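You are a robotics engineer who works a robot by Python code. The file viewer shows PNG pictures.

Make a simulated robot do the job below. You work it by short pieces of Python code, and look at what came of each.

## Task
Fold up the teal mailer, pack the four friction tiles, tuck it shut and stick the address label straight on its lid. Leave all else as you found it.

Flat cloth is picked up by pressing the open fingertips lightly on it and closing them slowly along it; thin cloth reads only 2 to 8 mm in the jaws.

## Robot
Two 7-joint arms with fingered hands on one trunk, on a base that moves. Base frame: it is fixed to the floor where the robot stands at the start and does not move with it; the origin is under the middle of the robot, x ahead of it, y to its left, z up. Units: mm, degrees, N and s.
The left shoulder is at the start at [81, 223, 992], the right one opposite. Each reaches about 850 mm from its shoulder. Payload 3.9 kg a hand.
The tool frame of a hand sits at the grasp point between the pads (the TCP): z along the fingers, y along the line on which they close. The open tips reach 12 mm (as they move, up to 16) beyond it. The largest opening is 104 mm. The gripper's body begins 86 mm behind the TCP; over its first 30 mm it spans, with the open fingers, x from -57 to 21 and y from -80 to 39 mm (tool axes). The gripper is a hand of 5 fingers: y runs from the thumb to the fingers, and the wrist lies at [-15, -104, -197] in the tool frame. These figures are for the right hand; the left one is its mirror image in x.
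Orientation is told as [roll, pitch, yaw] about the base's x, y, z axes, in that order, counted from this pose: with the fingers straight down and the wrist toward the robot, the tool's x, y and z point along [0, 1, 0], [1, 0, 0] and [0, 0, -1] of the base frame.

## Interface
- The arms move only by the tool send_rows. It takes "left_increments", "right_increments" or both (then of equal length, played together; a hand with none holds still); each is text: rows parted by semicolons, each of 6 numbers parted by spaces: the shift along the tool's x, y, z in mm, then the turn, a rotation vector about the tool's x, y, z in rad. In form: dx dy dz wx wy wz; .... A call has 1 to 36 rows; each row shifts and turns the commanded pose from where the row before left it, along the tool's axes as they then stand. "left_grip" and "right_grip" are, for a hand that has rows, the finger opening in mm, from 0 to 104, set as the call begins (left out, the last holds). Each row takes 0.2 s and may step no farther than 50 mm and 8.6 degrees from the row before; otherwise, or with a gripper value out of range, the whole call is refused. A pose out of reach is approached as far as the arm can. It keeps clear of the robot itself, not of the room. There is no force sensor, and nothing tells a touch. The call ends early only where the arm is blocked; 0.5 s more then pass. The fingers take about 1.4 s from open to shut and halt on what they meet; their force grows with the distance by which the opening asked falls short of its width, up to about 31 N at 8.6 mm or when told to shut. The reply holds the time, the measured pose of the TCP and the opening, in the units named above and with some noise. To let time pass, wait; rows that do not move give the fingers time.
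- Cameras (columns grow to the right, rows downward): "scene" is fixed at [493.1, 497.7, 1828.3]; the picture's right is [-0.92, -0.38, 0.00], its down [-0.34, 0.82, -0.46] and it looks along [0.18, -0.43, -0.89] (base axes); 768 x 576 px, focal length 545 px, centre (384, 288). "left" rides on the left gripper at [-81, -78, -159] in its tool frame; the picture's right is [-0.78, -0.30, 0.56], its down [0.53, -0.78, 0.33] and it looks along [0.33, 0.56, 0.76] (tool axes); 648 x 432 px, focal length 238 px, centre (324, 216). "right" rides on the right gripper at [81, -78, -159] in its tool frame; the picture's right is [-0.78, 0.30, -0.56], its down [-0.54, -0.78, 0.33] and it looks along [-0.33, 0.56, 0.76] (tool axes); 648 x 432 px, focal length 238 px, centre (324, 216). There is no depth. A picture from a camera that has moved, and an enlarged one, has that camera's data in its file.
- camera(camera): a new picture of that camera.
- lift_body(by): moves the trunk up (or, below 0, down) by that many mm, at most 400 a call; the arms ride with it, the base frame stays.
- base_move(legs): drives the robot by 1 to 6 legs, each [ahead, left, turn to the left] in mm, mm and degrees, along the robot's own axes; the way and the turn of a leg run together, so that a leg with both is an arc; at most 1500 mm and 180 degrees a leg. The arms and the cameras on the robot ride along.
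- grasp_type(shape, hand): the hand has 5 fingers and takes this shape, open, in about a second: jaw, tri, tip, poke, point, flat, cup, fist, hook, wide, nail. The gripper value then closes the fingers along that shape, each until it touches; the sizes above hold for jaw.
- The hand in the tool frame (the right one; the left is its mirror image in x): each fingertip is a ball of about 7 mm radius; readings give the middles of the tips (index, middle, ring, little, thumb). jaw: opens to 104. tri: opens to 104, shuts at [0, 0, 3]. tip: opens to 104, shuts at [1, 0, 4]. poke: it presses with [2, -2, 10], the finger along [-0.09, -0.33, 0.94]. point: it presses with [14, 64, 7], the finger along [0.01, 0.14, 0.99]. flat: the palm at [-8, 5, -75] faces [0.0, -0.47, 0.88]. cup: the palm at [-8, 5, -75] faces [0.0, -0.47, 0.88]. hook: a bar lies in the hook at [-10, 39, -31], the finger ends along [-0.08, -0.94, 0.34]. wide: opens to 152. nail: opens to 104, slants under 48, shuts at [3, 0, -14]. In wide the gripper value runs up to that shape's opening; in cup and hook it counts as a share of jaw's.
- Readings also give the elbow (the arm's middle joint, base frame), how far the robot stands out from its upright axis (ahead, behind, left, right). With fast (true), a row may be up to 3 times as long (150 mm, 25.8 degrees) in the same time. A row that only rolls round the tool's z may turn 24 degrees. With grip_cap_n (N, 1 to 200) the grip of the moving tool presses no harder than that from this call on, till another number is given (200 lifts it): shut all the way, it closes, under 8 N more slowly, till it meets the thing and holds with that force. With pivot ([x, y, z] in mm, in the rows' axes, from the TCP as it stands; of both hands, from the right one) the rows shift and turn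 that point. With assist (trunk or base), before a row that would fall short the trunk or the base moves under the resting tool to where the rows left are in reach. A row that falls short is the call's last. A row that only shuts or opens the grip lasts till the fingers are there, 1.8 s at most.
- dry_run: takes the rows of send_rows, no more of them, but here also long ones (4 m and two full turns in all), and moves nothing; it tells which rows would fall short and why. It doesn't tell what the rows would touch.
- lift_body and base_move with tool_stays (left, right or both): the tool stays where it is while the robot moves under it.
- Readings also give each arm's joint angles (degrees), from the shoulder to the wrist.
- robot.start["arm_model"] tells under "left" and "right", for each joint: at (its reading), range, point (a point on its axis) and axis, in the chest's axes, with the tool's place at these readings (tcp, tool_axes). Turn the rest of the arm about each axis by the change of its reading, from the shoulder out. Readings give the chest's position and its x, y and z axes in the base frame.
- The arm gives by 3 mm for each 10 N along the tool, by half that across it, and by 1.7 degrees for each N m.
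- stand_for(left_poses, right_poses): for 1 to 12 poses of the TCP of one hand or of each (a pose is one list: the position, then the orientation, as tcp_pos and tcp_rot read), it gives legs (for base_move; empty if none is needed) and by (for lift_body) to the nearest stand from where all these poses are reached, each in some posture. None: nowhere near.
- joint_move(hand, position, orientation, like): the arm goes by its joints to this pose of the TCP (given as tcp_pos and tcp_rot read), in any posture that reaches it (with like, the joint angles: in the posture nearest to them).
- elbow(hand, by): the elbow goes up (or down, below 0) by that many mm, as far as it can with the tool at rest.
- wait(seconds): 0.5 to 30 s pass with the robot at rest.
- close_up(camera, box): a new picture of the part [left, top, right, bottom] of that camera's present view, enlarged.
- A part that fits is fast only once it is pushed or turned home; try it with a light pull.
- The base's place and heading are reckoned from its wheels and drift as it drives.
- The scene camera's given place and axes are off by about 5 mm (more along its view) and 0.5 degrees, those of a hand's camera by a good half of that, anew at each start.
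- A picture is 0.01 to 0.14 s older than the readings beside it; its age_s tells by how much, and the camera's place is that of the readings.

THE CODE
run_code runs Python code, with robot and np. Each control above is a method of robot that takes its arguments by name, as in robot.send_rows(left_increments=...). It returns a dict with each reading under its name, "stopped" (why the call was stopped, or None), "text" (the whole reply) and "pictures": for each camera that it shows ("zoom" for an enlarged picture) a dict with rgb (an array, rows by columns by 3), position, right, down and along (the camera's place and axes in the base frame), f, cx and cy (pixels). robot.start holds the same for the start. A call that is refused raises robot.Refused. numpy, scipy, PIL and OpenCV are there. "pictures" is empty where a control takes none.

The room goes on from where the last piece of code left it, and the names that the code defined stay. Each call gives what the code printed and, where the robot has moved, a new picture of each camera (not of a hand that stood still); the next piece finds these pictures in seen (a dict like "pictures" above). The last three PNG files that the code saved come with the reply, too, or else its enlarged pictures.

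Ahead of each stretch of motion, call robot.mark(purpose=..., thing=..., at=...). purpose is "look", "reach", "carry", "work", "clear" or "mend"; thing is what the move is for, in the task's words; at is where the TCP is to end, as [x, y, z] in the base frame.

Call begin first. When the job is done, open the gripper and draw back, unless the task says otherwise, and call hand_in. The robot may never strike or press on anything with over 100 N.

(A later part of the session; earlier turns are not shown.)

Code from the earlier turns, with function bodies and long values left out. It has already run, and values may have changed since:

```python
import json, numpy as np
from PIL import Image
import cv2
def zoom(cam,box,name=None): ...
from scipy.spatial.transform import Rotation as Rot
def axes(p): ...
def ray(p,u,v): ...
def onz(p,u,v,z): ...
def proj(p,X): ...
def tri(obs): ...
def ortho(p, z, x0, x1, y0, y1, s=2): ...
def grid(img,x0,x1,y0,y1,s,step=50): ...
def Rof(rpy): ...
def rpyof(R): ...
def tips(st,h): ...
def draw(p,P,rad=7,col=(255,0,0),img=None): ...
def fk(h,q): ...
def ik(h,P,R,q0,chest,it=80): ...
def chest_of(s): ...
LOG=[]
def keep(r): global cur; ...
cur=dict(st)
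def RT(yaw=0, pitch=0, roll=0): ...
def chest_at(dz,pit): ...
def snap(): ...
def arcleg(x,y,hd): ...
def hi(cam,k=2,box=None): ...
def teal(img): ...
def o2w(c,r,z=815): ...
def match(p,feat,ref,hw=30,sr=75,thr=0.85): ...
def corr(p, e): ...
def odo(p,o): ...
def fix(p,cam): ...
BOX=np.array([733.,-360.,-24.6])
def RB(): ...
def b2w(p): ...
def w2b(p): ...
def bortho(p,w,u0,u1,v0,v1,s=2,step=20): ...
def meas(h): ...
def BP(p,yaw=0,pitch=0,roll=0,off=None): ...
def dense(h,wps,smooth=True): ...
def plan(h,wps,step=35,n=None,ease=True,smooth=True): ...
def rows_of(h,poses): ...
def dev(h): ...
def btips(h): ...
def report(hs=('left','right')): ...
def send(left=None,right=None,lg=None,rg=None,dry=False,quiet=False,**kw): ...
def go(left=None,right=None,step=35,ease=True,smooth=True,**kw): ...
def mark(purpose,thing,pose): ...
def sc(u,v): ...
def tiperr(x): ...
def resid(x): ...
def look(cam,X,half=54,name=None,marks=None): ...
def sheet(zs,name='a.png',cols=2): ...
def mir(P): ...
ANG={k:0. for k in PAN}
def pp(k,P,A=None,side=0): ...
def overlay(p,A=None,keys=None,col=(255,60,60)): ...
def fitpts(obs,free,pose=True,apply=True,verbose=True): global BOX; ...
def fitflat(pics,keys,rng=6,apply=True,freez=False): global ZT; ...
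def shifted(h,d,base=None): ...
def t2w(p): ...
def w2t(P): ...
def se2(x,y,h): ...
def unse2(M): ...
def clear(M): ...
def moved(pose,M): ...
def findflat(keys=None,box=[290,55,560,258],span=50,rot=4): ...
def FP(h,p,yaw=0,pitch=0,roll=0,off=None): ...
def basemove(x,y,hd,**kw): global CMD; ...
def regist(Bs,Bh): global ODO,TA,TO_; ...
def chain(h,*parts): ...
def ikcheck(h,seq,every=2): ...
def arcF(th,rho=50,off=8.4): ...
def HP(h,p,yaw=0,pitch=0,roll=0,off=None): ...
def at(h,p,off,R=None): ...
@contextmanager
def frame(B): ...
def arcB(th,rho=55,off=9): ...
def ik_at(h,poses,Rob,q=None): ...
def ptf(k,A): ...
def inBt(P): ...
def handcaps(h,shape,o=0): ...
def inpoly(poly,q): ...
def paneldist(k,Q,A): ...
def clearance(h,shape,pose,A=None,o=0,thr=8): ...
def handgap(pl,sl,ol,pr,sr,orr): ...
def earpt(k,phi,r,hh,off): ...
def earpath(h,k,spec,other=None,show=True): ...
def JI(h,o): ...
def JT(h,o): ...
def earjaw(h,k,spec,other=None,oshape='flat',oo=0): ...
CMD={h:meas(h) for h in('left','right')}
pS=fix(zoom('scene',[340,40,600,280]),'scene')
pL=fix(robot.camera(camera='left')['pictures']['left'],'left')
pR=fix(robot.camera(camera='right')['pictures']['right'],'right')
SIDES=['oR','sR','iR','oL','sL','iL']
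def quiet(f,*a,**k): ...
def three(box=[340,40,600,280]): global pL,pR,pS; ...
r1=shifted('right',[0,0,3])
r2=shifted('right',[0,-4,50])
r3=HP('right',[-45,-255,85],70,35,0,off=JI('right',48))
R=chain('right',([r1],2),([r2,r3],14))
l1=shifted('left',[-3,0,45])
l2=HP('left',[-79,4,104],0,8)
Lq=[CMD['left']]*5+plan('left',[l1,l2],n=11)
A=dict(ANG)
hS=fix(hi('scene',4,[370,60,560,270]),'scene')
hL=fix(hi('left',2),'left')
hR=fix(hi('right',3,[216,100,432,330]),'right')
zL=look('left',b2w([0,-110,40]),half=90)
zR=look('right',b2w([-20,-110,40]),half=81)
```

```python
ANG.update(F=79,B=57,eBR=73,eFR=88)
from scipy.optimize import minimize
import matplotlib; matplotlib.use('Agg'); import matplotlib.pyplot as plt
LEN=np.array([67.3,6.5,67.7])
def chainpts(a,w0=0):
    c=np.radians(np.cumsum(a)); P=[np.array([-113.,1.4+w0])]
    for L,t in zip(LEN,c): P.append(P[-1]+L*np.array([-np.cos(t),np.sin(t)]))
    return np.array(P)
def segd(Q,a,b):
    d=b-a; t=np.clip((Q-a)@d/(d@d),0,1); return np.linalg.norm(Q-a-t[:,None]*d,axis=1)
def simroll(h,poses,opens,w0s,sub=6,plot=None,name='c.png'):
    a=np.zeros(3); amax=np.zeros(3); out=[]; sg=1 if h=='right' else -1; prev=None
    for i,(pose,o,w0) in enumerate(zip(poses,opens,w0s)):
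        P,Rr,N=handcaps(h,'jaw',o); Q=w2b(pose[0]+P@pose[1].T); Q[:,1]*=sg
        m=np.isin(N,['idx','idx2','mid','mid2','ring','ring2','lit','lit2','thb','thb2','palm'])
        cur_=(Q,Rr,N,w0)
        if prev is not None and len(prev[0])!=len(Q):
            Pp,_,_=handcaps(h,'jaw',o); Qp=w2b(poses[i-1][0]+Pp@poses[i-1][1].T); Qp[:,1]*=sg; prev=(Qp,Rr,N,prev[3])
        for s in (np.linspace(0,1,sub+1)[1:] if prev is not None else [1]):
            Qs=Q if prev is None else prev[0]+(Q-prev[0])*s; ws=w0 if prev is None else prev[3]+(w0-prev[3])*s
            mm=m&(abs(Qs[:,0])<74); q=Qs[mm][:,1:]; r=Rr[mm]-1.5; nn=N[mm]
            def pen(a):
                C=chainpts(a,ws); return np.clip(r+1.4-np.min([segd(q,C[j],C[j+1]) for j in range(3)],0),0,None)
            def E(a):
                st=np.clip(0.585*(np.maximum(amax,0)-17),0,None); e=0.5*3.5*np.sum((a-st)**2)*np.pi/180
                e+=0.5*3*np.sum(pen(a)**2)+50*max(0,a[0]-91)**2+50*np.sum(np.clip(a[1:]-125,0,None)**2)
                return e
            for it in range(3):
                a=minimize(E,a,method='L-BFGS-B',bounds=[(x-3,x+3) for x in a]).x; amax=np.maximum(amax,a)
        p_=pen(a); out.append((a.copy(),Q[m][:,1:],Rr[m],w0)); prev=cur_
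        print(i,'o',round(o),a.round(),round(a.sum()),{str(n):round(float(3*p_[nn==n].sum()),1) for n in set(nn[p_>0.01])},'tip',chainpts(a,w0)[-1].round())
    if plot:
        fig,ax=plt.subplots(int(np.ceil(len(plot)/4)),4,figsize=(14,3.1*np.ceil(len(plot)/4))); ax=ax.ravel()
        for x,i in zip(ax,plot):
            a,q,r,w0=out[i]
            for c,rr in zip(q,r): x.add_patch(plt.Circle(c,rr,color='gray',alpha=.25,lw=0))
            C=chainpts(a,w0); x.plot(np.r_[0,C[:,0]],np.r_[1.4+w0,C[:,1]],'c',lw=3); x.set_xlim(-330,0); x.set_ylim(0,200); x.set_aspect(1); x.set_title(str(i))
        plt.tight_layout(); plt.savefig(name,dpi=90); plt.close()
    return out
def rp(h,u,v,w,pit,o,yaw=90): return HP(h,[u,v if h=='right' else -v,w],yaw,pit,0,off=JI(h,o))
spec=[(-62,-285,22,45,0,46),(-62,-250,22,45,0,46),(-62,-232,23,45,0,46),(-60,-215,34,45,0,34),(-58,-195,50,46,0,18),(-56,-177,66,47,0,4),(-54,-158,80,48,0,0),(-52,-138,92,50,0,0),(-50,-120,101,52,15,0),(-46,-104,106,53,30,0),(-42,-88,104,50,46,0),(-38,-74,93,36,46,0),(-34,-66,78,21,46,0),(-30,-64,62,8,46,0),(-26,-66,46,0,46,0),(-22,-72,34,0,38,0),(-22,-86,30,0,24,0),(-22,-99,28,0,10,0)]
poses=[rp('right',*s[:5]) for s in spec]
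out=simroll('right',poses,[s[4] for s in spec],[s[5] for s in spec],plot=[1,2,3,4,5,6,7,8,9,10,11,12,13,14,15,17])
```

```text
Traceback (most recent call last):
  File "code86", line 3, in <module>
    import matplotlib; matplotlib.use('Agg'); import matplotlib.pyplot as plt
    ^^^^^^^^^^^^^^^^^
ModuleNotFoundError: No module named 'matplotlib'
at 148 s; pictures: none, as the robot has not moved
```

```python
LEN=np.array([67.3,6.5,67.7])
def chainpts(a,w0=0):
    c=np.radians(np.cumsum(a)); P=[np.array([-113.,1.4+w0])]
    for L,t in zip(LEN,c): P.append(P[-1]+L*np.array([-np.cos(t),np.sin(t)]))
    return np.array(P)
def segd(Q,a,b):
    d=b-a; t=np.clip((Q-a)@d/(d@d),0,1); return np.linalg.norm(Q-a-t[:,None]*d,axis=1)
def simroll(h,poses,opens,w0s,sub=6,plot=None,name='c.png'):
    a=np.zeros(3); amax=np.zeros(3); out=[]; sg=1 if h=='right' else -1; prev=None
    for i,(pose,o,w0) in enumerate(zip(poses,opens,w0s)):
        P,Rr,N=handcaps(h,'jaw',o); Q=w2b(pose[0]+P@pose[1].T); Q[:,1]*=sg
        m=np.isin(N,['idx','idx2','mid','mid2','ring','ring2','lit','lit2','thb','thb2','palm'])
        cur_=(Q,Rr,N,w0)
        if prev is not None and len(prev[0])!=len(Q):
            Qp=w2b(poses[i-1][0]+P@poses[i-1][1].T); Qp[:,1]*=sg; prev=(Qp,Rr,N,prev[3])
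        for s in (np.linspace(0,1,sub+1)[1:] if prev is not None else [1]):
            Qs=Q if prev is None else prev[0]+(Q-prev[0])*s; ws=w0 if prev is None else prev[3]+(w0-prev[3])*s
            mm=m&(abs(Qs[:,0])<74); q=Qs[mm][:,1:]; r=Rr[mm]-1.5; nn=N[mm]
            def pen(a):
                C=chainpts(a,ws); return np.clip(r+1.4-np.min([segd(q,C[j],C[j+1]) for j in range(3)],0),0,None)
            def E(a):
                st=np.clip(0.585*(np.maximum(amax,0)-17),0,None); e=0.5*3.5*np.sum((a-st)**2)*np.pi/180
                e+=0.5*3*np.sum(pen(a)**2)+50*max(0,a[0]-91)**2+50*np.sum(np.clip(a[1:]-125,0,None)**2)
                return e
            for it in range(3):
                a=minimize(E,a,method='L-BFGS-B',bounds=[(x-3,x+3) for x in a]).x; amax=np.maximum(amax,a)
        p_=pen(a); out.append((a.copy(),Q[m][:,1:],Rr[m],w0)); prev=cur_
        print(i,'o',round(o),a.round(),round(a.sum()),{str(n):round(float(3*p_[nn==n].sum()),1) for n in set(nn[p_>0.01])},'tip',chainpts(a,w0)[-1].round())
    if plot:
        ims=[]
        for i in plot:
            a,q,r,w0=out[i]; im=np.full((210,330,3),255,np.uint8); f=lambda c:(int(round((c[0]+330)*16)),int(round((205-c[1])*16)))
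            for c,rr in zip(q,r): cv2.circle(im,f(c),int(rr*16),(170,170,170),-1,cv2.LINE_AA,4)
            C=np.vstack([[0,1.4+w0],chainpts(a,w0)]); cv2.polylines(im,[np.array([f(c) for c in C],np.int32)],False,(0,130,130),2,cv2.LINE_AA,4); cv2.putText(im,str(i),(5,20),0,.6,(0,0,0)); im[:,0]=0; im[-1]=0; ims.append(im)
        while len(ims)%4: ims.append(ims[0]*0)
        Image.fromarray(np.vstack([np.hstack(ims[j:j+4]) for j in range(0,len(ims),4)])).save(name)
    return out
def rp(h,u,v,w,pit,o,yaw=90): return HP(h,[u,v if h=='right' else -v,w],yaw,pit,0,off=JI(h,o))
spec=[(-62,-285,22,45,0,46),(-62,-250,22,45,0,46),(-62,-232,23,45,0,46),(-60,-215,34,45,0,34),(-58,-195,50,46,0,18),(-56,-177,66,47,0,4),(-54,-158,80,48,0,0),(-52,-138,92,50,0,0),(-50,-120,101,52,15,0),(-46,-104,106,53,30,0),(-42,-88,104,50,46,0),(-38,-74,93,36,46,0),(-34,-66,78,21,46,0),(-30,-64,62,8,46,0),(-26,-66,46,0,46,0),(-22,-72,34,0,38,0),(-22,-86,30,0,24,0),(-22,-99,28,0,10,0)]
poses=[rp('right',*s[:5]) for s in spec]
out=simroll('right',poses,[s[4] for s in spec],[s[5] for s in spec],plot=[1,2,3,4,5,6,7,8,9,10,11,12,13,14,15,17])
```

```text
0 o 0 [0. 0. 0.] 0 {} tip [-254.   47.]
1 o 0 [5. 2. 2.] 9 {'idx': 0.0, 'mid2': 0.0, 'mid': 0.0, 'idx2': 0.0} tip [-253.   65.]
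2 o 0 [9. 5. 4.] 18 {'mid2': 0.2} tip [-250.   80.]
3 o 0 [16. 10.  9.] 36 {'palm': 0.6} tip [-238.   97.]
4 o 0 [33. 10.  8.] 52 {'idx': 0.2, 'mid2': 0.2, 'mid': 0.2, 'idx2': 0.2} tip [-216.  114.]
5 o 0 [45. 14. 12.] 71 {'idx': 0.2, 'mid2': 0.2, 'mid': 0.2, 'idx2': 0.2} tip [-185.  123.]
6 o 0 [61.  9.  7.] 77 {'idx': 0.7, 'mid': 0.7} tip [-163.  133.]
7 o 0 [74. 12.  9.] 94 {'idx': 0.8, 'mid': 0.8} tip [-127.  140.]
8 o 15 [82. 15. 12.] 109 {'idx': 0.8, 'mid': 0.8} tip [-99. 138.]
9 o 30 [85. 23. 16.] 124 {'idx': 0.9, 'mid': 0.9} tip [-79. 131.]
10 o 46 [83. 34. 28.] 145 {'idx': 0.9, 'mid': 0.9, 'thb': 0.2} tip [-63. 113.]
11 o 46 [87. 42. 34.] 163 {'idx': 1.0, 'mid': 1.0, 'thb': 0.6} tip [-48.  94.]
12 o 46 [87. 51. 44.] 182 {'idx': 1.1, 'mid': 1.1, 'thb': 1.2} tip [-44.  70.]
13 o 46 [85. 60. 54.] 200 {'idx': 1.1, 'mid': 1.1, 'thb': 1.8} tip [-49.  49.]
14 o 46 [83. 68. 63.] 214 {'idx': 1.1, 'mid': 1.1, 'thb': 1.9} tip [-60.  33.]
15 o 38 [83. 74. 70.] 227 {'idx': 1.2, 'mid': 1.2, 'thb2': 0.3, 'thb': 2.7} tip [-70.  21.]
16 o 24 [81. 81. 78.] 240 {'idx': 1.5, 'mid': 1.5, 'thb2': 0.1, 'thb': 4.5} tip [-83.  11.]
17 o 10 [81. 89. 85.] 255 {'idx': 1.8, 'mid': 1.8, 'thb': 6.8} tip [-100.    4.]
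at 148 s; pictures: c.png
```

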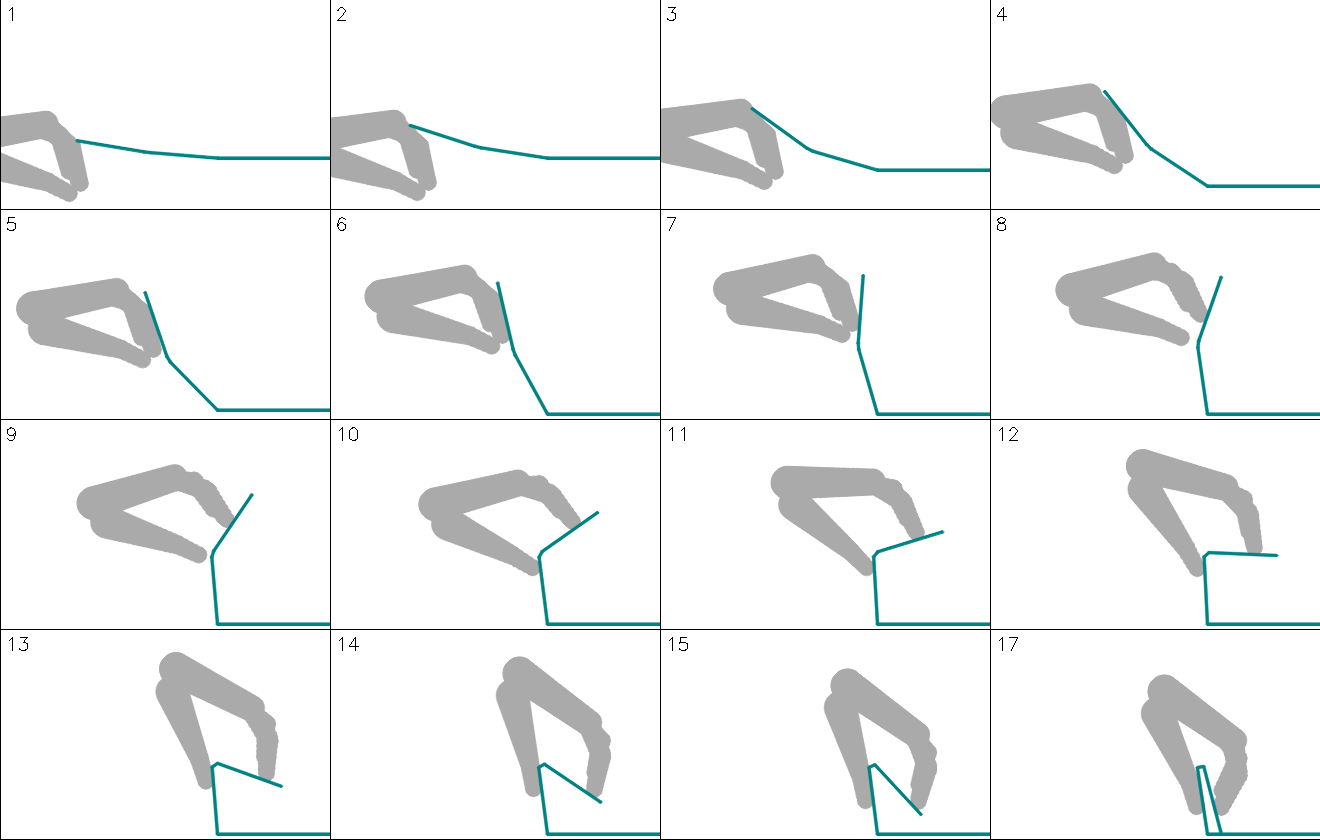

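```python
def tilt(pose,th,orient=None):
    c=b2w([72.7,0,0]); ax=RB()@np.array([0,1.,0]); Q=Rot.from_rotvec(np.radians(th)*ax).as_matrix(); Qo=Rot.from_rotvec(np.radians(th if orient is None else orient)*ax).as_matrix()
    return c+Q@(pose[0]-c),Qo@pose[1]
TH=27
Lp=HP('left',[-79,8,43],0,16)
Lup=[tilt(Lp,t,t*20/27) for t in(9,18,27)]
print([w2b(p[0]).round() for p in Lup])
Lq=chain('left',([Lp],4))+[Lp]*4; c0=CMD['left']; CMD['left']=Lp; Lq+=plan('left',Lup,n=7); CMD['left']=c0
Rpre=tilt(rp('right',-72,-282,-29,48,0),TH)
R=plan('right',[Rpre],n=12)
print(w2b(Rpre[0]).round(),clearance('right','jaw',Rpre,o=0,thr=40))
for i in(0,1,2,3): print(clearance('left','jaw',Lq[i],o=[85,70,55,40][i]))
P,Rr,N=handcaps('right','jaw',0); Q=w2b(Rpre[0]+P@Rpre[1].T)
for n in set(N): print(n,round((Q[N==n,2]-Rr[N==n]).min()),end='; ')
ikcheck('left',Lq,3); ikcheck('right',R,4)
r=robot.dry_run(left_increments=rows_of('left',Lq)[0],right_increments=rows_of('right',R+[R[-1]]*3)[0]); print(r['text'])
```

```text
[array([-70.,   8.,  66.]), array([-58.,   8.,  88.]), array([-43.,   8., 107.])]
[ -65. -290.   35.] ['iR:ring 32', 'table:ring 20']
[]
[]
[]
[]
idx 32; mid2 55; ring 20; thb 20; palm 42; lit2 49; mid 25; ring2 49; cam 93; lit 21; wrist 33; camarm 78; thb2 28; idx2 63; 0 [103, 20, -104, 125, 45, -91, 109] 0 0 [456, -51, 1157]
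3 [89, 21, -105, 126, 25, -97, 109] 0 0 [455, -49, 1083]
6 [85, 21, -101, 126, 23, -99, 105] 0 0 [452, -45, 1064]
9 [90, 22, -98, 124, 34, -95, 103] 0 0 [454, -40, 1089]
12 [98, 23, -95, 116, 53, -88, 96] 0 0 [454, -36, 1136]
14 [102, 23, -95, 110, 62, -84, 90] 0 0 [453, -38, 1156]
0 [22, 51, -5, 91, 119, -74, -67] 0 0 [143, -818, 927]
4 [28, 45, -6, 80, 120, -86, -65] 0 0 [173, -799, 913]
8 [34, 42, -11, 66, 124, -97, -65] 0 0 [204, -787, 914]
11 [38, 40, -15, 57, 127, -103, -65] 0 0 [223, -779, 917]
every row is in reach
left fingertips at the last pose, as now bent (base frame): [[604.0, -376.0, 921.0], [607.0, -359.0, 920.0], [611.0, -342.0, 925.0], [610.0, -326.0, 945.0], [494.0, -368.0, 928.0]]
right fingertips at the last pose, as now bent (base frame): [[500.0, -637.0, 879.0], [515.0, -639.0, 870.0], [530.0, -642.0, 866.0], [547.0, -651.0, 867.0], [480.0, -678.0, 834.0]]
at 148 s; pictures: scene
```

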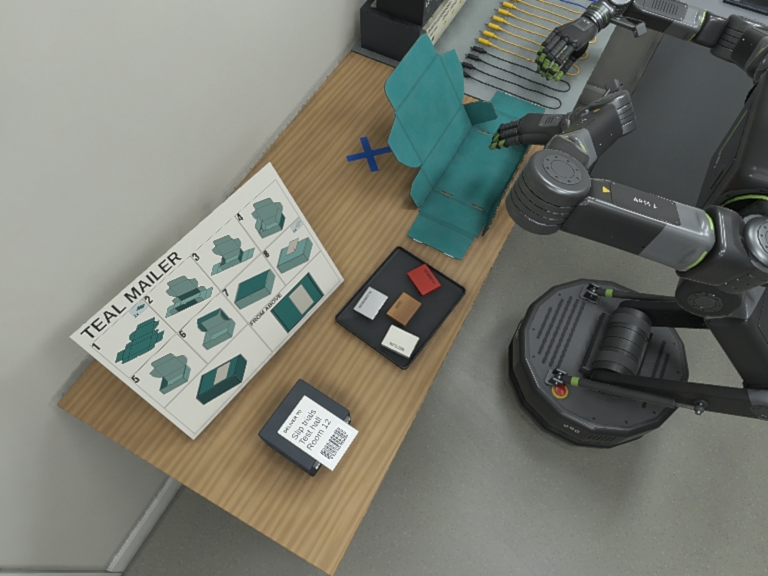

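```python
mark('reach','teal mailer, front wall and right side flap',Rpre)
send(Lq,R,lg=0,rg=0)
B_flat=BOX.copy()
A=dict(ANG); 
ANG.update(tp=TH,tz=72.7*np.sin(np.radians(TH))); BOX[:2]=B_flat[:2]+RB()[:2,0]*72.7*(1-np.cos(np.radians(TH)))
three()
```

```text
left tcp [-43.9   8.2 106.8] dev [-1.   0.2 -0.4] [ 0.3 -0.1  0.2] open 61.4 idx [ 3.8  2.3 97. ] thb [-91.3   8.  106.9] q [110, 22, -103, 111, 66, -79, 94] elb [448, -42, 1189]
right tcp [ -64.6 -290.1   35.8] dev [ 0.6 -0.5  0.9] [-0.4  0.   0.1] open 0.1 idx [ -69.9 -282.7   39.1] thb [ -65.4 -290.2   34.8] q [41, 46, -27, 58, 136, -98, -68] elb [219, -798, 938]
at 153 s; pictures: scene, right, left, a.png, b.png
```

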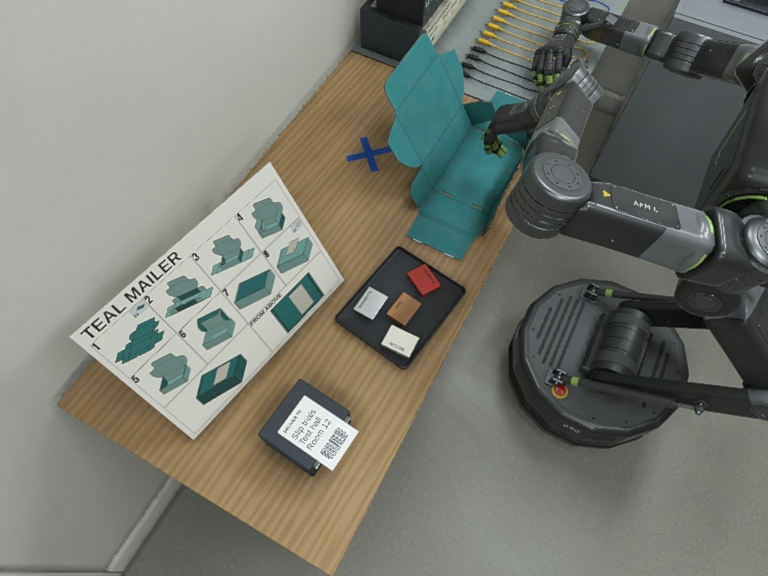

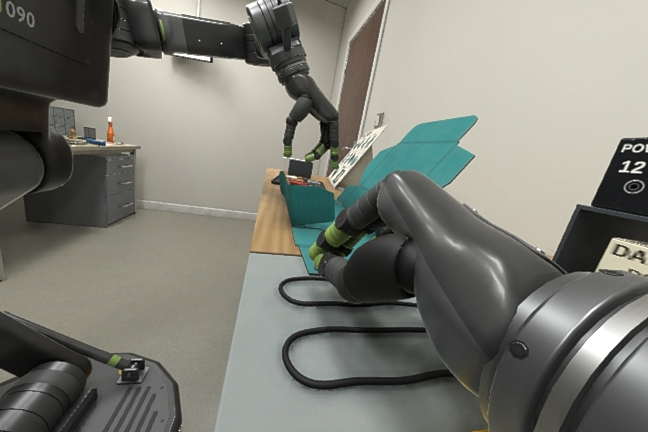

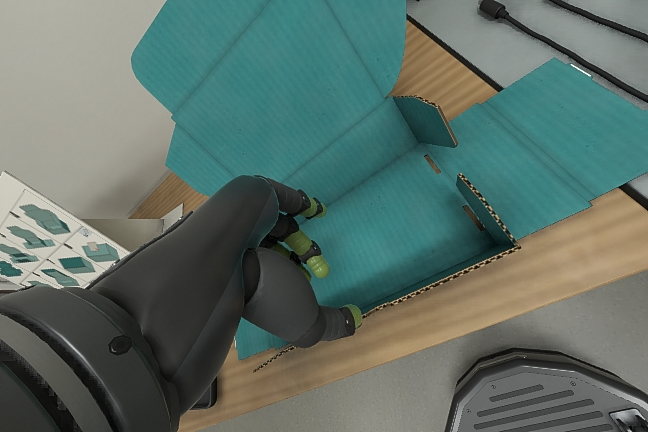

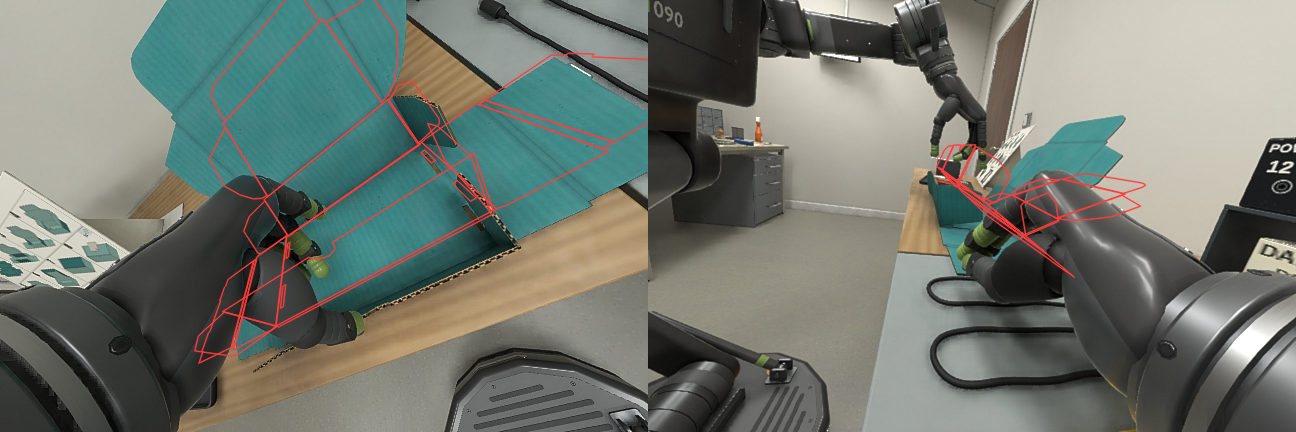

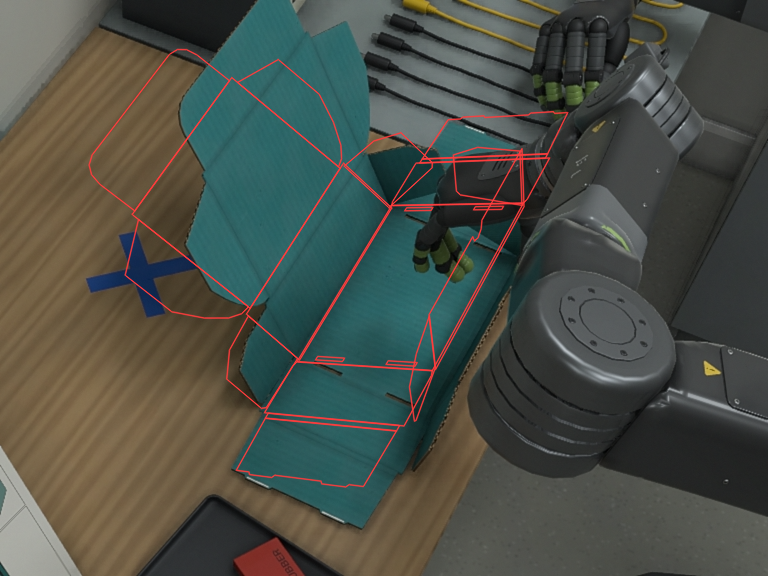

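```python
BOX[:]=B_flat; ANG.update(tp=0,tz=0)
print(cur['text'])
print(LOG[-2]['text'][:1500])
zL=look('left',meas('left')[0],half=108); zR=look('right',meas('left')[0],half=54); sheet([zL,zR])
```

```text
clock: 152.4
left_tcp_pos: [545.0, -363.9, 927.8]
left_tcp_rot: [0.3, 3.9, -5.6]
left_opening: 61.4
left_shape: jaw
left_fingertips: [[-6.1, 48.3, 6.5], [11.5, 3.0, 3.9], [27.8, 7.4, -0.2], [43.2, 33.6, -12.1], [0.0, -47.3, 3.1]]
left_joint angles: [109.7, 21.6, -103.2, 110.9, 66.4, -78.6, 94.0]
left_elbow: [447.9, -41.9, 1189.4]
right_tcp_pos: [494.3, -658.6, 856.8]
right_tcp_rot: [37.1, -41.1, 57.7]
right_opening: 0.1
right_shape: jaw
right_fingertips: [[6.2, 5.4, 5.1], [-9.4, 2.0, 3.1], [-27.4, 4.2, -0.8], [-43.1, 6.3, -13.1], [0.2, -1.0, 0.8]]
right_joint angles: [40.8, 45.6, -26.8, 58.3, 136.1, -98.3, -68.1]
right_elbow: [218.8, -797.8, 937.6]
left joints allow a turn about the tool's z of: [220.0, -130.0]
right joints allow a turn about the tool's z of: [220.0, -20.0]
trunk travel left (down, up): [-235.0, 156.0]
robot x, y, heading: [75.4, -327.6, -6.0]
stands out: [536.0, 400.0, 388.0, 542.0]
chest position: [76.6, -332.1, 1119.9]
chest axes: [[0.9907, -0.1029, -0.0895], [0.1035, 0.9946, 0.0014], [0.0888, -0.0107, 0.996]]
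clock: 148.1
left_tcp_pos: [507.1, -364.7, 924.6]
left_tcp_rot: [0.1, -7.8, -6.1]
left_opening: 99.7
left_shape: jaw
left_fingertips: [[-6.0, 59.1, 3.3], [12.2, 60.8, 4.0], [28.2, 63.8, -1.4], [44.6, 58.6, -21.5], [-10.4, -51.2, 4.5]]
left_joint angles: [108.9, 19.9, -105.4, 124.9, 51.3, -87.1, 109.9]
left_elbow: [451.6, -52.1, 1188.3]
right_tcp_pos: [507.2, -657.0, 892.3]
right_tcp_rot: [-0.2, -35.2, 64.1]
right_opening: 48.8
right_shape: jaw
right_fingertips: [[5.4, 31.5, 2.9], [-11.1, 31.6, 2.8], [-27.2, 32.3, -0.3], [-41.9, 34.0, -11.3], [0.1, -32.3, 3.3]]
right_joint angles: [23.4, 61.1, -15.2, 93.5, 129.0, -63.4, -73.0]
right_elbow: [127.4, -845.3, 971.6]
trunk travel left (down, up): [-235.0, 156.0]
robot x, y, heading: [75.4, -327.6, -6.0]
stands out: [517.0, 400.0, 382.0, 580.0]
chest position: [75.6, -332.0, 1122.3]
chest axes: [[0.9908, -0.1029, -0.0877], [0.1035, 0.9946, 0.0016], [0.0871, -0.0107, 0.9961]]
at 155 s; pictures: a.png
```

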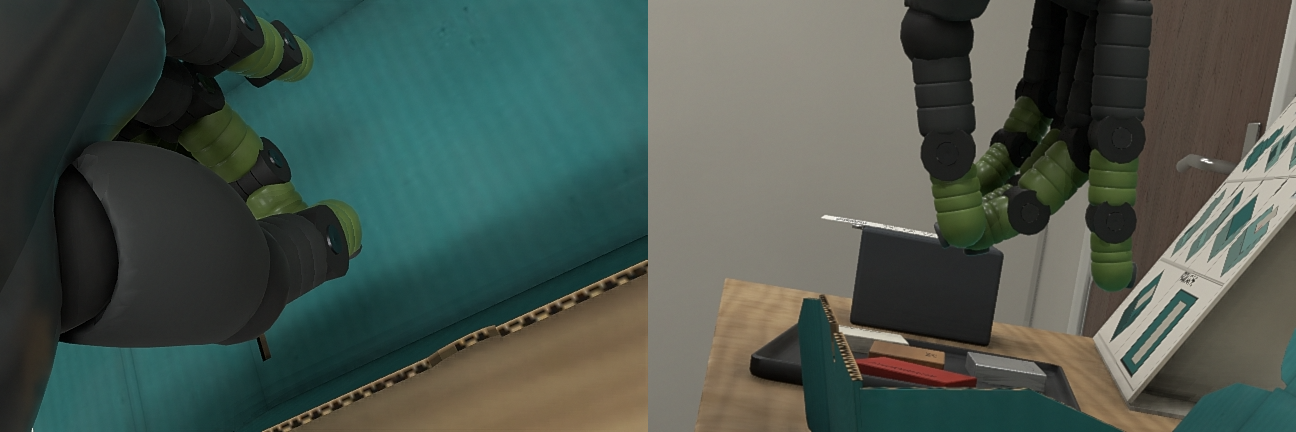

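```python
r=robot.camera(camera='left'); print(r['text']); print([k for k in r])
for L_ in LOG[-60:]:
    if L_.get('left_shape')=='jaw' or L_.get('right_shape')=='jaw': print(L_.get('clock'),L_.get('left_shape'),L_.get('left_opening'),L_.get('right_shape'),L_.get('right_opening'),L_.get('right_fingertips')[0],L_.get('right_fingertips')[4])
```

```text
taken
['stopped', 'text', 'taken', 'pictures']
0.9 jaw 103.7 nail 98.7 [0.0, 57.5, 1.6] [0.2, -58.7, 2.0]
92.1 jaw 95.0 flat 0.0 [13.3, 97.0, -25.5] [40.3, 56.8, -47.2]
96.9 jaw 98.0 flat 0.0 [13.3, 97.0, -25.5] [40.3, 56.8, -47.2]
98.4 jaw 38.8 flat 0.0 [13.3, 97.0, -25.5] [40.3, 56.8, -47.2]
100.8 jaw 0.0 flat 0.0 [13.3, 97.0, -25.5] [40.3, 56.8, -47.2]
103.3 jaw 0.0 flat 0.0 [13.3, 97.0, -25.5] [40.3, 56.8, -47.2]
106.2 jaw 0.0 flat 0.0 [13.3, 97.0, -25.5] [40.3, 56.8, -47.2]
108.7 jaw 0.0 flat 0.0 [13.3, 97.0, -25.5] [40.3, 56.8, -47.2]
110.2 jaw 39.3 flat 0.0 [13.3, 97.0, -25.5] [40.3, 56.8, -47.2]
111.9 jaw 60.7 flat 0.0 [13.3, 97.0, -25.5] [40.3, 56.8, -47.2]
127.0 flat 0.1 jaw 98.8 [6.6, 56.6, 3.5] [10.9, -52.4, 4.6]
130.2 flat 0.1 jaw 103.0 [5.8, 55.4, 3.9] [1.1, -59.6, 2.8]
132.4 flat 0.1 jaw 68.6 [5.9, 39.7, 3.6] [-0.4, -41.2, 3.4]
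135.3 flat 0.1 jaw 68.1 [5.9, 39.7, 3.6] [-0.4, -41.2, 3.4]
138.4 flat 0.1 jaw 46.7 [5.7, 31.2, 4.4] [-0.5, -31.4, 2.3]
140.8 flat 0.1 jaw 48.7 [6.0, 32.0, 3.6] [-0.5, -31.4, 2.3]
141.9 flat 0.1 jaw 20.9 [5.0, 12.4, 1.6] [0.4, -4.3, -2.2]
147.2 flat 0.1 jaw 48.8 [5.4, 31.5, 2.9] [0.1, -32.3, 3.3]
148.1 jaw 99.7 jaw 48.8 [5.4, 31.5, 2.9] [0.1, -32.3, 3.3]
152.4 jaw 61.4 jaw 0.1 [6.2, 5.4, 5.1] [0.2, -1.0, 0.8]
at 157 s; pictures: none, as the robot has not moved
```

```python
mark('mend','teal mailer, front wall',Lp)
Lq=plan('left',[HP('left',[-72,8,98],0,6),HP('left',[-84,8,72],0,13),Lp],n=8)
send(Lq,None,lg=64); print(cur['left_fingertips'])
three()
```

```text
left tcp [-79.1   9.3  43.4] dev [-0.1  1.3  0.4] [0.3 0.1 0.1] open 64.0 idx [-40.4   4.   50. ] thb [-115.9    8.9   29.3] q [103, 16, -116, 126, 33, -91, 121] elb [461, -72, 1151]
[[-5.4, 39.1, 4.2], [10.7, 39.1, 3.6], [27.7, 40.6, 1.4], [43.5, 41.8, -12.3], [-0.5, -39.2, 3.5]]
at 160 s; pictures: scene, left, a.png, b.png
```

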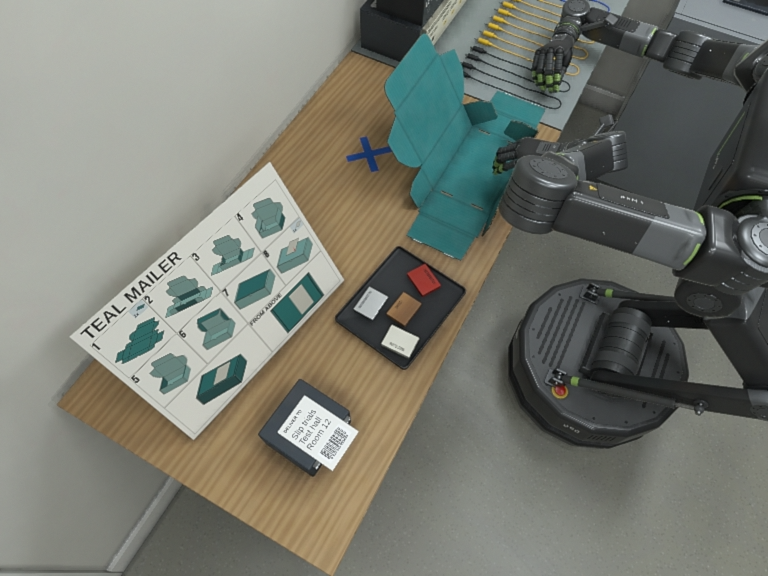

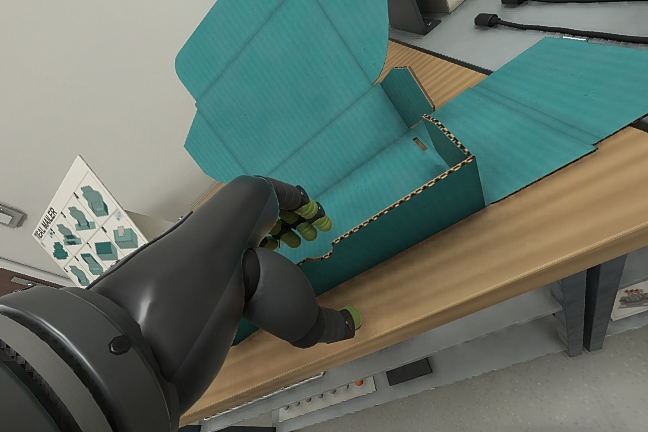

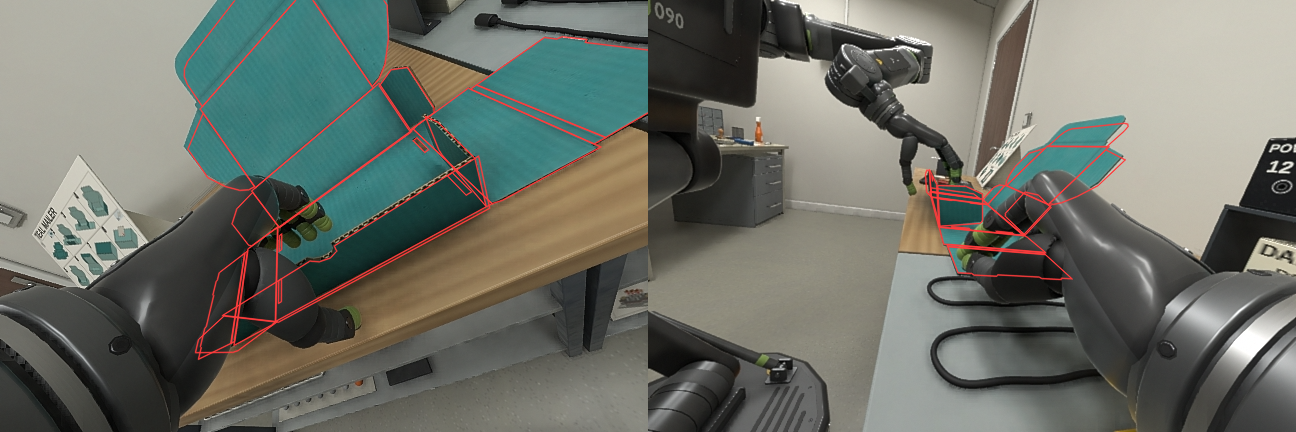

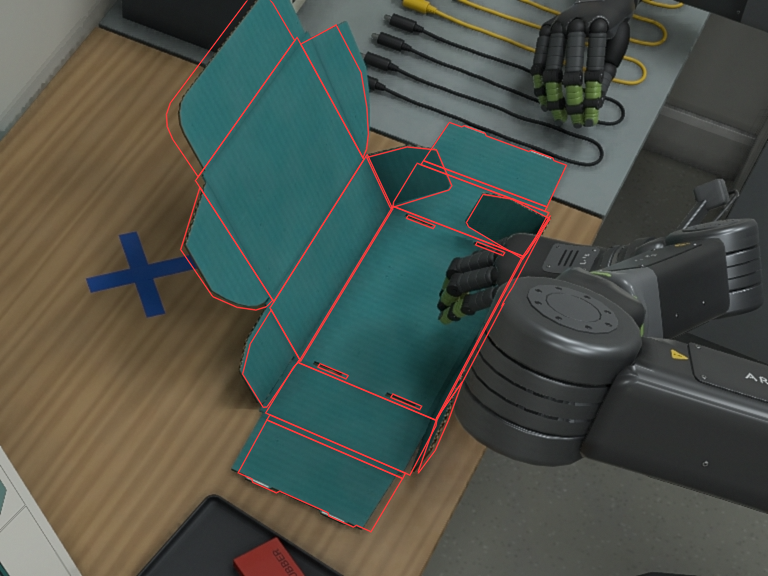

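```python
ANG['lid']=-2
mark('work','teal mailer, front wall',Lup[-1])
send([CMD['left']],None,lg=0); print(cur['left_fingertips'],cur['clock'])
ft=np.array(cur['left_fingertips'])
if ft[0,1]-ft[4,1]<16:
    send(plan('left',Lup,n=7),None); print(cur['left_fingertips'])
    ANG.update(tp=TH,tz=72.7*np.sin(np.radians(TH))); BOX[:2]=B_flat[:2]+RB()[:2,0]*72.7*(1-np.cos(np.radians(TH)))
three()
```

```text
left tcp [-79.1   9.2  43.6] dev [-0.1  1.2  0.6] [ 0.2 -0.  -0. ] open 0.0 idx [-75.1   2.5  40.5] thb [-87.5   8.4  39.1] q [103, 16, -116, 126, 33, -91, 121] elb [461, -72, 1151]
[[-6.8, 3.0, 4.1], [10.9, 1.7, 2.4], [27.9, 0.6, -0.2], [42.6, 1.9, -12.4], [-0.9, -9.3, 2.0]] 162.9
left tcp [-42.2   8.  105.7] dev [ 0.7 -0.  -1.5] [-0.1  0.2  0.1] open 0.0 idx [-39.5   1.2 101.4] thb [-49.9   7.2 103.5] q [111, 22, -105, 111, 67, -77, 94] elb [448, -45, 1197]
[[-6.8, 3.0, 4.1], [10.9, 1.7, 2.4], [27.6, 0.0, 0.6], [42.6, 1.9, -12.4], [-0.8, -7.5, 2.8]]
at 165 s; pictures: scene, left, a.png, b.png
```

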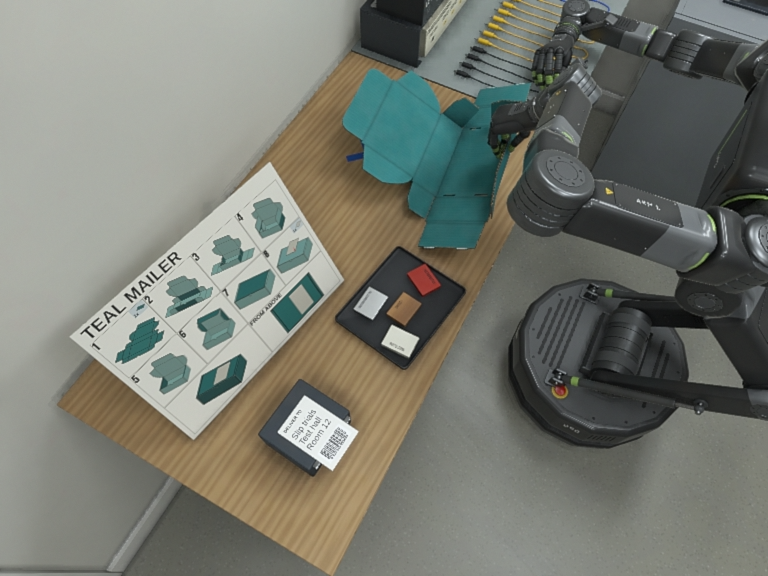

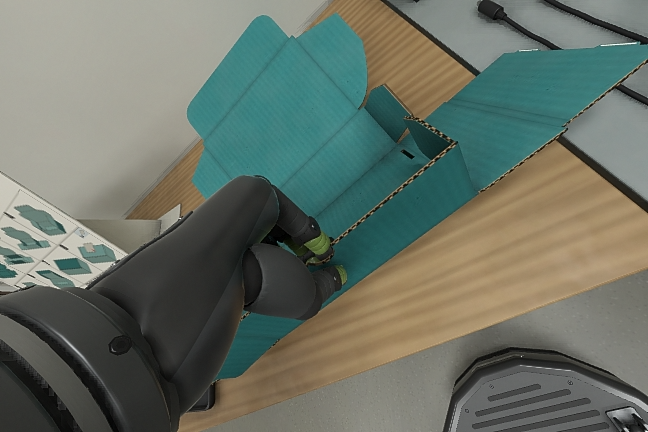

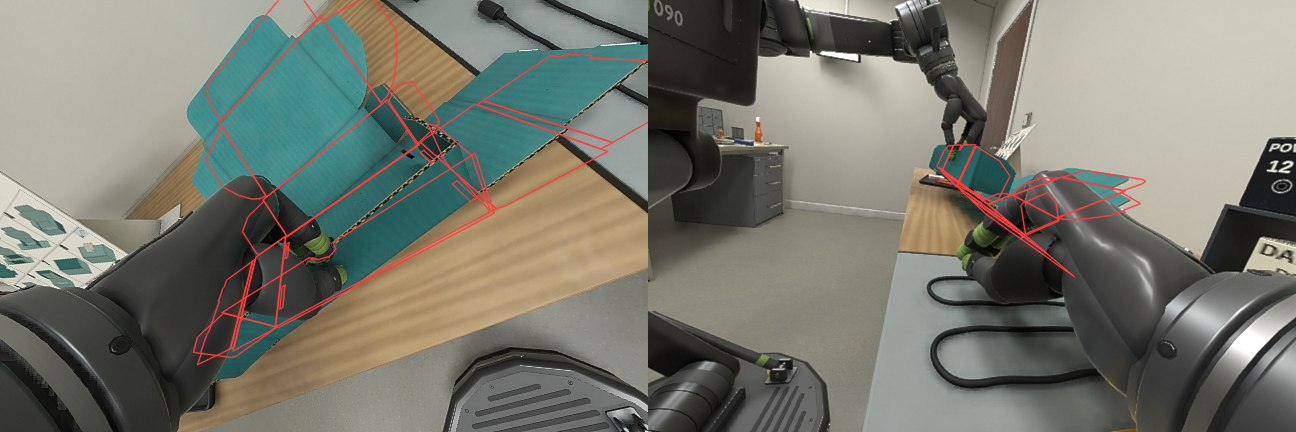

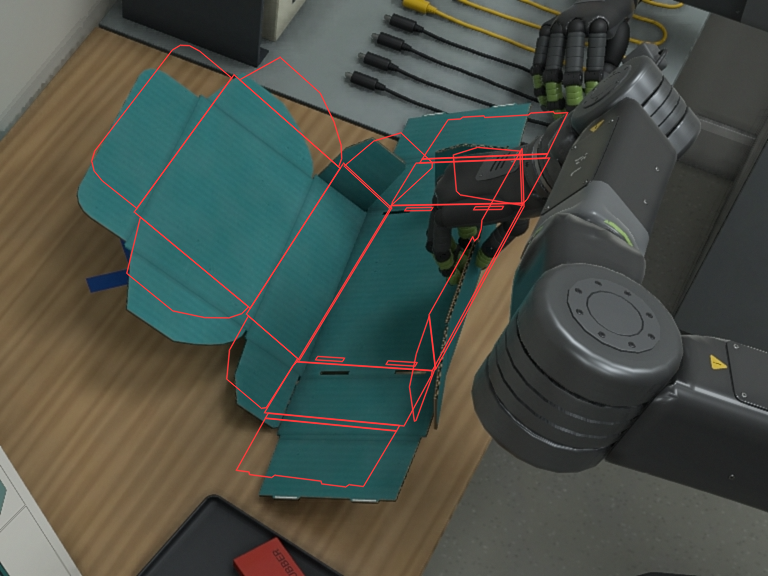

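```python
obs=[(pS,(260,494),'iL',(66,251.6),1),(pS,(398,501),'iL',(-66,251.6),1),(pS,(406,119),'iR',(66,-251.6),1),(pS,(530,103),'iR',(-66,-251.6),1),(pS,(335.5,373),'base',(37.75,106.7),1),
(pL,(503,54),'iR',(66,-251.6),1),(pL,(457,141),'F',(-138.3,-110),0),(pL,(408,154),'base',(37.75,-106.7),1),(pL,(566,130),'oR',(-73,-180.3),0),(pL,(477,194),'base',(-71.3,-113),0),(pL,(359,107),'B',(139,-102),1),(pS,(315,177),'B',(139,-102),1)]
fitpts(obs,['tp','tz','tr','F','B','oR','oL'])
print(pp('base',[(71.3,113),(71.3,-113),(-71.3,113),(-71.3,-113)],side=-1).round(1))
Bt=BOX.copy()
with frame(B_flat): pass
W=b2w(pp('iR',[(66,-251.6),(0,-251.6),(-66,-251.6)],side=-1)); Wl=b2w(pp('iL',[(66,251.6),(-66,251.6)],side=-1))
with frame(B_flat): print(w2b(W).round(1),w2b(Wl).round(1))
sheet([overlay(pL),overlay(pR)],cols=2); Image.fromarray(overlay(pS)).save('b.png'); report()
```

```text
{'tp': np.float64(25.2), 'tz': np.float64(31.2), 'tr': np.float64(0.3), 'F': np.float64(75.7), 'B': np.float64(59.1), 'oR': np.float64(0.2), 'oL': np.float64(-0.2)} box [ 600.8 -369.8    2.2] shift [5.  7.5 8. ] res [-0.4, 0.7, -0.2, -0.4, 1.2, -0.2, -0.2, 1.4, -0.8, -0.7, -0.9, -1.0, -0.1, 0.2, -0.6, -0.7, 0.2, -0.3, 1.7, -1.5, -0.6, 2.7, 0.8, -0.4]
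[[  64.7  113.     1.4]
 [  64.3 -113.     0.3]
 [ -64.3  113.    62.2]
 [ -64.7 -113.    61.1]]
[[ 106.1 -232.9    2.4]
 [  47.  -241.2   30.6]
 [ -12.1 -249.5   58.7]] [[ 36.5 265.5   3.8]
 [-81.8 248.8  60.1]]
left tcp [-53.8   7.6 105.7] dev [ 0.7 -0.1 -1.5] [-0.1  0.2  0.1] open 0.0 idx [-52.1   0.5 101.4] thb [-61.5   7.9 103.5] q [111, 22, -105, 111, 67, -77, 94] elb [448, -45, 1197]
right tcp [-117.7 -284.7   35.4] dev [ 0.4 -0.8  0.5] [-0.3  0.   0.1] open 0.1 idx [-121.9 -276.7   38.7] thb [-118.5 -284.7   34.4] q [41, 46, -27, 58, 136, -98, -68] elb [220, -799, 936]
at 165 s; pictures: a.png, b.png
```

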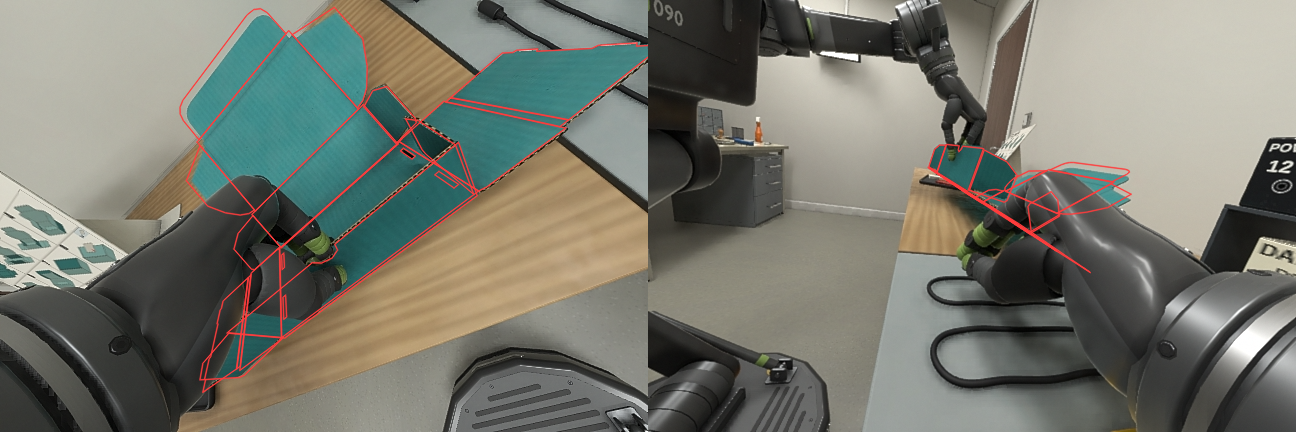

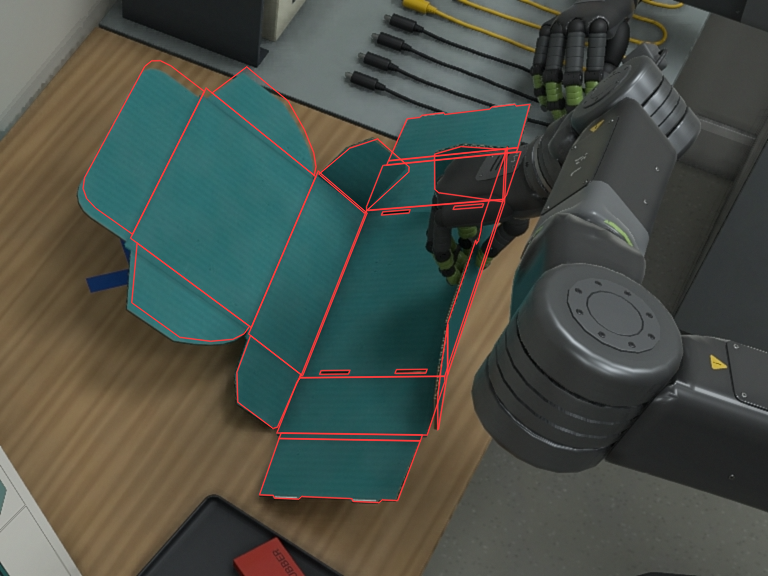

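```python
TH=25.2
BOX[:]=Bt; BOX[:2]-=RB()[:2,0]*72.7*(1-np.cos(np.radians(TH))); B2=BOX.copy(); ANG.update(tp=0,tz=0,tr=0,oR=0,oL=0,F=82,B=58)
L0=CMD['left']
spec=[(-72,-290,-29,48,0,TH),(-72,-270,-29,48,0,TH),(-72,-254,-27,48,0,TH),(-71,-244,-13,48,0,TH-1),(-69,-236,9,48,0,TH-6),(-66,-223,34,48,0,11),(-62,-203,61,48,0,3),(-57,-176,84,49,0,0),(-53,-146,100,50,0,0)]
Rw=[tilt(rp('right',*s[:5]),s[5]) for s in spec]
def Ldown(th,press=0):
    p=tilt(L0,th-TH,(th-TH)*15/TH); return shifted('left',[0,0,-press],p)
Lw=[Ldown(s[5],p) for s,p in zip(spec,[0,0,0,0,0,0,0,2,3])]
print([w2b(p[0]).round() for p in Lw])
for p,l in zip(Rw,Lw):
    P,Rr,N=handcaps('right','jaw',0); Q=w2b(p[0]+P@p[1].T); i=(Q[:,2]-Rr).argmin(); print(w2b(p[0]).round(),N[i],round(Q[i,2]-Rr[i]),handgap(l,'jaw',0,p,'jaw',0))
spec2=[(-49,-118,108,52,20,0),(-44,-94,107,51,46,0),(-38,-76,95,37,46,0),(-33,-67,79,22,46,0),(-28,-64,63,9,46,0),(-24,-65,47,0,46,0),(-20,-66,36,-2,46,0)]
allp=[rp('right',*s[:5]) for s in spec+spec2]
out=simroll('right',allp,[s[4] for s in spec+spec2],[0]*16,plot=list(range(16)))
ikcheck('right',Rw+allp[len(spec):],1)
```

```text
[array([-48.,   8., 107.]), array([-48.,   8., 107.]), array([-48.,   8., 107.]), array([-49.,   8., 105.]), array([-58.,   8.,  94.]), array([-70.,   8.,  74.]), array([-79.,   8.,  54.]), array([-82.,   8.,  44.]), array([-82.,   8.,  43.])]
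[ -66. -298.   31.] thb 15 (285, 'idx', 'idx')
[ -66. -278.   31.] thb 15 (266, 'idx', 'idx')
[ -65. -262.   32.] thb 17 (250, 'idx', 'idx')
[ -59. -252.   42.] thb 27 (236, 'idx', 'idx')
[ -53. -244.   51.] thb 35 (224, 'idx', 'idx')
[ -52. -231.   56.] thb 40 (207, 'idx', 'idx')
[ -53. -211.   65.] thb 49 (183, 'idx', 'idx')
[ -51. -184.   81.] thb 65 (154, 'palm', 'idx')
[ -47. -154.   97.] thb 81 (123, 'palm', 'idx')
0 o 0 [0. 0. 0.] 0 {} tip [-254.    1.]
1 o 0 [0. 0. 0.] 0 {} tip [-254.    1.]
2 o 0 [0. 0. 0.] 1 {} tip [-254.    2.]
3 o 0 [8. 4. 4.] 16 {'ring': 0.1, 'ring2': 0.1} tip [-251.   31.]
4 o 0 [14.  8.  7.] 29 {'ring': 0.2, 'ring2': 0.2} tip [-243.   53.]
5 o 0 [23. 10.  9.] 43 {'idx': 0.1, 'mid2': 0.1, 'mid': 0.1, 'idx2': 0.1} tip [-230.   78.]
6 o 0 [34. 13. 12.] 60 {'idx': 0.2, 'mid2': 0.2, 'mid': 0.2, 'idx2': 0.2} tip [-207.  102.]
7 o 0 [48. 14. 12.] 74 {'idx': 0.5, 'mid': 0.5} tip [-179.  123.]
8 o 0 [67. 14. 12.] 93 {'idx': 0.7, 'mid': 0.7} tip [-137.  137.]
9 o 20 [79. 19. 15.] 113 {'idx': 0.8, 'mid': 0.8} tip [-98. 136.]
10 o 46 [82. 31. 24.] 138 {'idx': 0.9, 'mid': 0.9} tip [-70. 120.]
11 o 46 [85. 41. 34.] 160 {'idx': 1.0, 'mid': 1.0, 'thb': 0.5} tip [-51.  97.]
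12 o 46 [87. 51. 44.] 181 {'idx': 1.1, 'mid': 1.1, 'thb': 1.1} tip [-45.  71.]
13 o 46 [86. 60. 53.] 199 {'idx': 1.1, 'mid': 1.1, 'thb': 1.8} tip [-49.  50.]
14 o 46 [84. 67. 62.] 213 {'idx': 1.1, 'mid': 1.1, 'thb': 2.0} tip [-58.  34.]
15 o 46 [83. 71. 68.] 222 {'idx': 1.1, 'mid': 1.1, 'thb2': 1.3, 'thb': 0.6} tip [-65.  26.]
0 [71, 33, -82, 15, 164, -115, -91] 2 1 [334, -745, 1005]
1 [61, 32, -40, 25, 130, -113, -81] 0 0 [317, -747, 976]
2 [57, 32, -31, 33, 125, -111, -76] 0 0 [306, -745, 959]
3 [56, 31, -28, 37, 124, -110, -74] 0 0 [305, -743, 955]
4 [55, 31, -27, 41, 124, -108, -76] 0 0 [302, -744, 952]
5 [52, 32, -25, 48, 124, -104, -80] 0 0 [290, -747, 942]
6 [48, 33, -22, 58, 124, -100, -83] 0 0 [277, -749, 929]
7 [46, 31, -20, 64, 124, -96, -81] 0 0 [274, -741, 919]
8 [46, 28, -19, 69, 122, -93, -77] 0 0 [278, -729, 912]
9 [45, 25, -18, 69, 121, -92, -77] 0 0 [281, -714, 903]
10 [45, 24, -19, 69, 119, -91, -77] 0 0 [285, -705, 900]
11 [50, 27, -29, 74, 112, -86, -72] 0 0 [298, -720, 924]
12 [58, 30, -41, 78, 106, -83, -65] 0 0 [315, -733, 958]
13 [67, 30, -53, 79, 101, -81, -59] 0 0 [335, -736, 992]
14 [73, 30, -62, 79, 98, -80, -55] 0 0 [348, -732, 1017]
15 [74, 29, -66, 78, 98, -79, -56] 0 0 [352, -730, 1023]
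at 165 s; pictures: c.png
```

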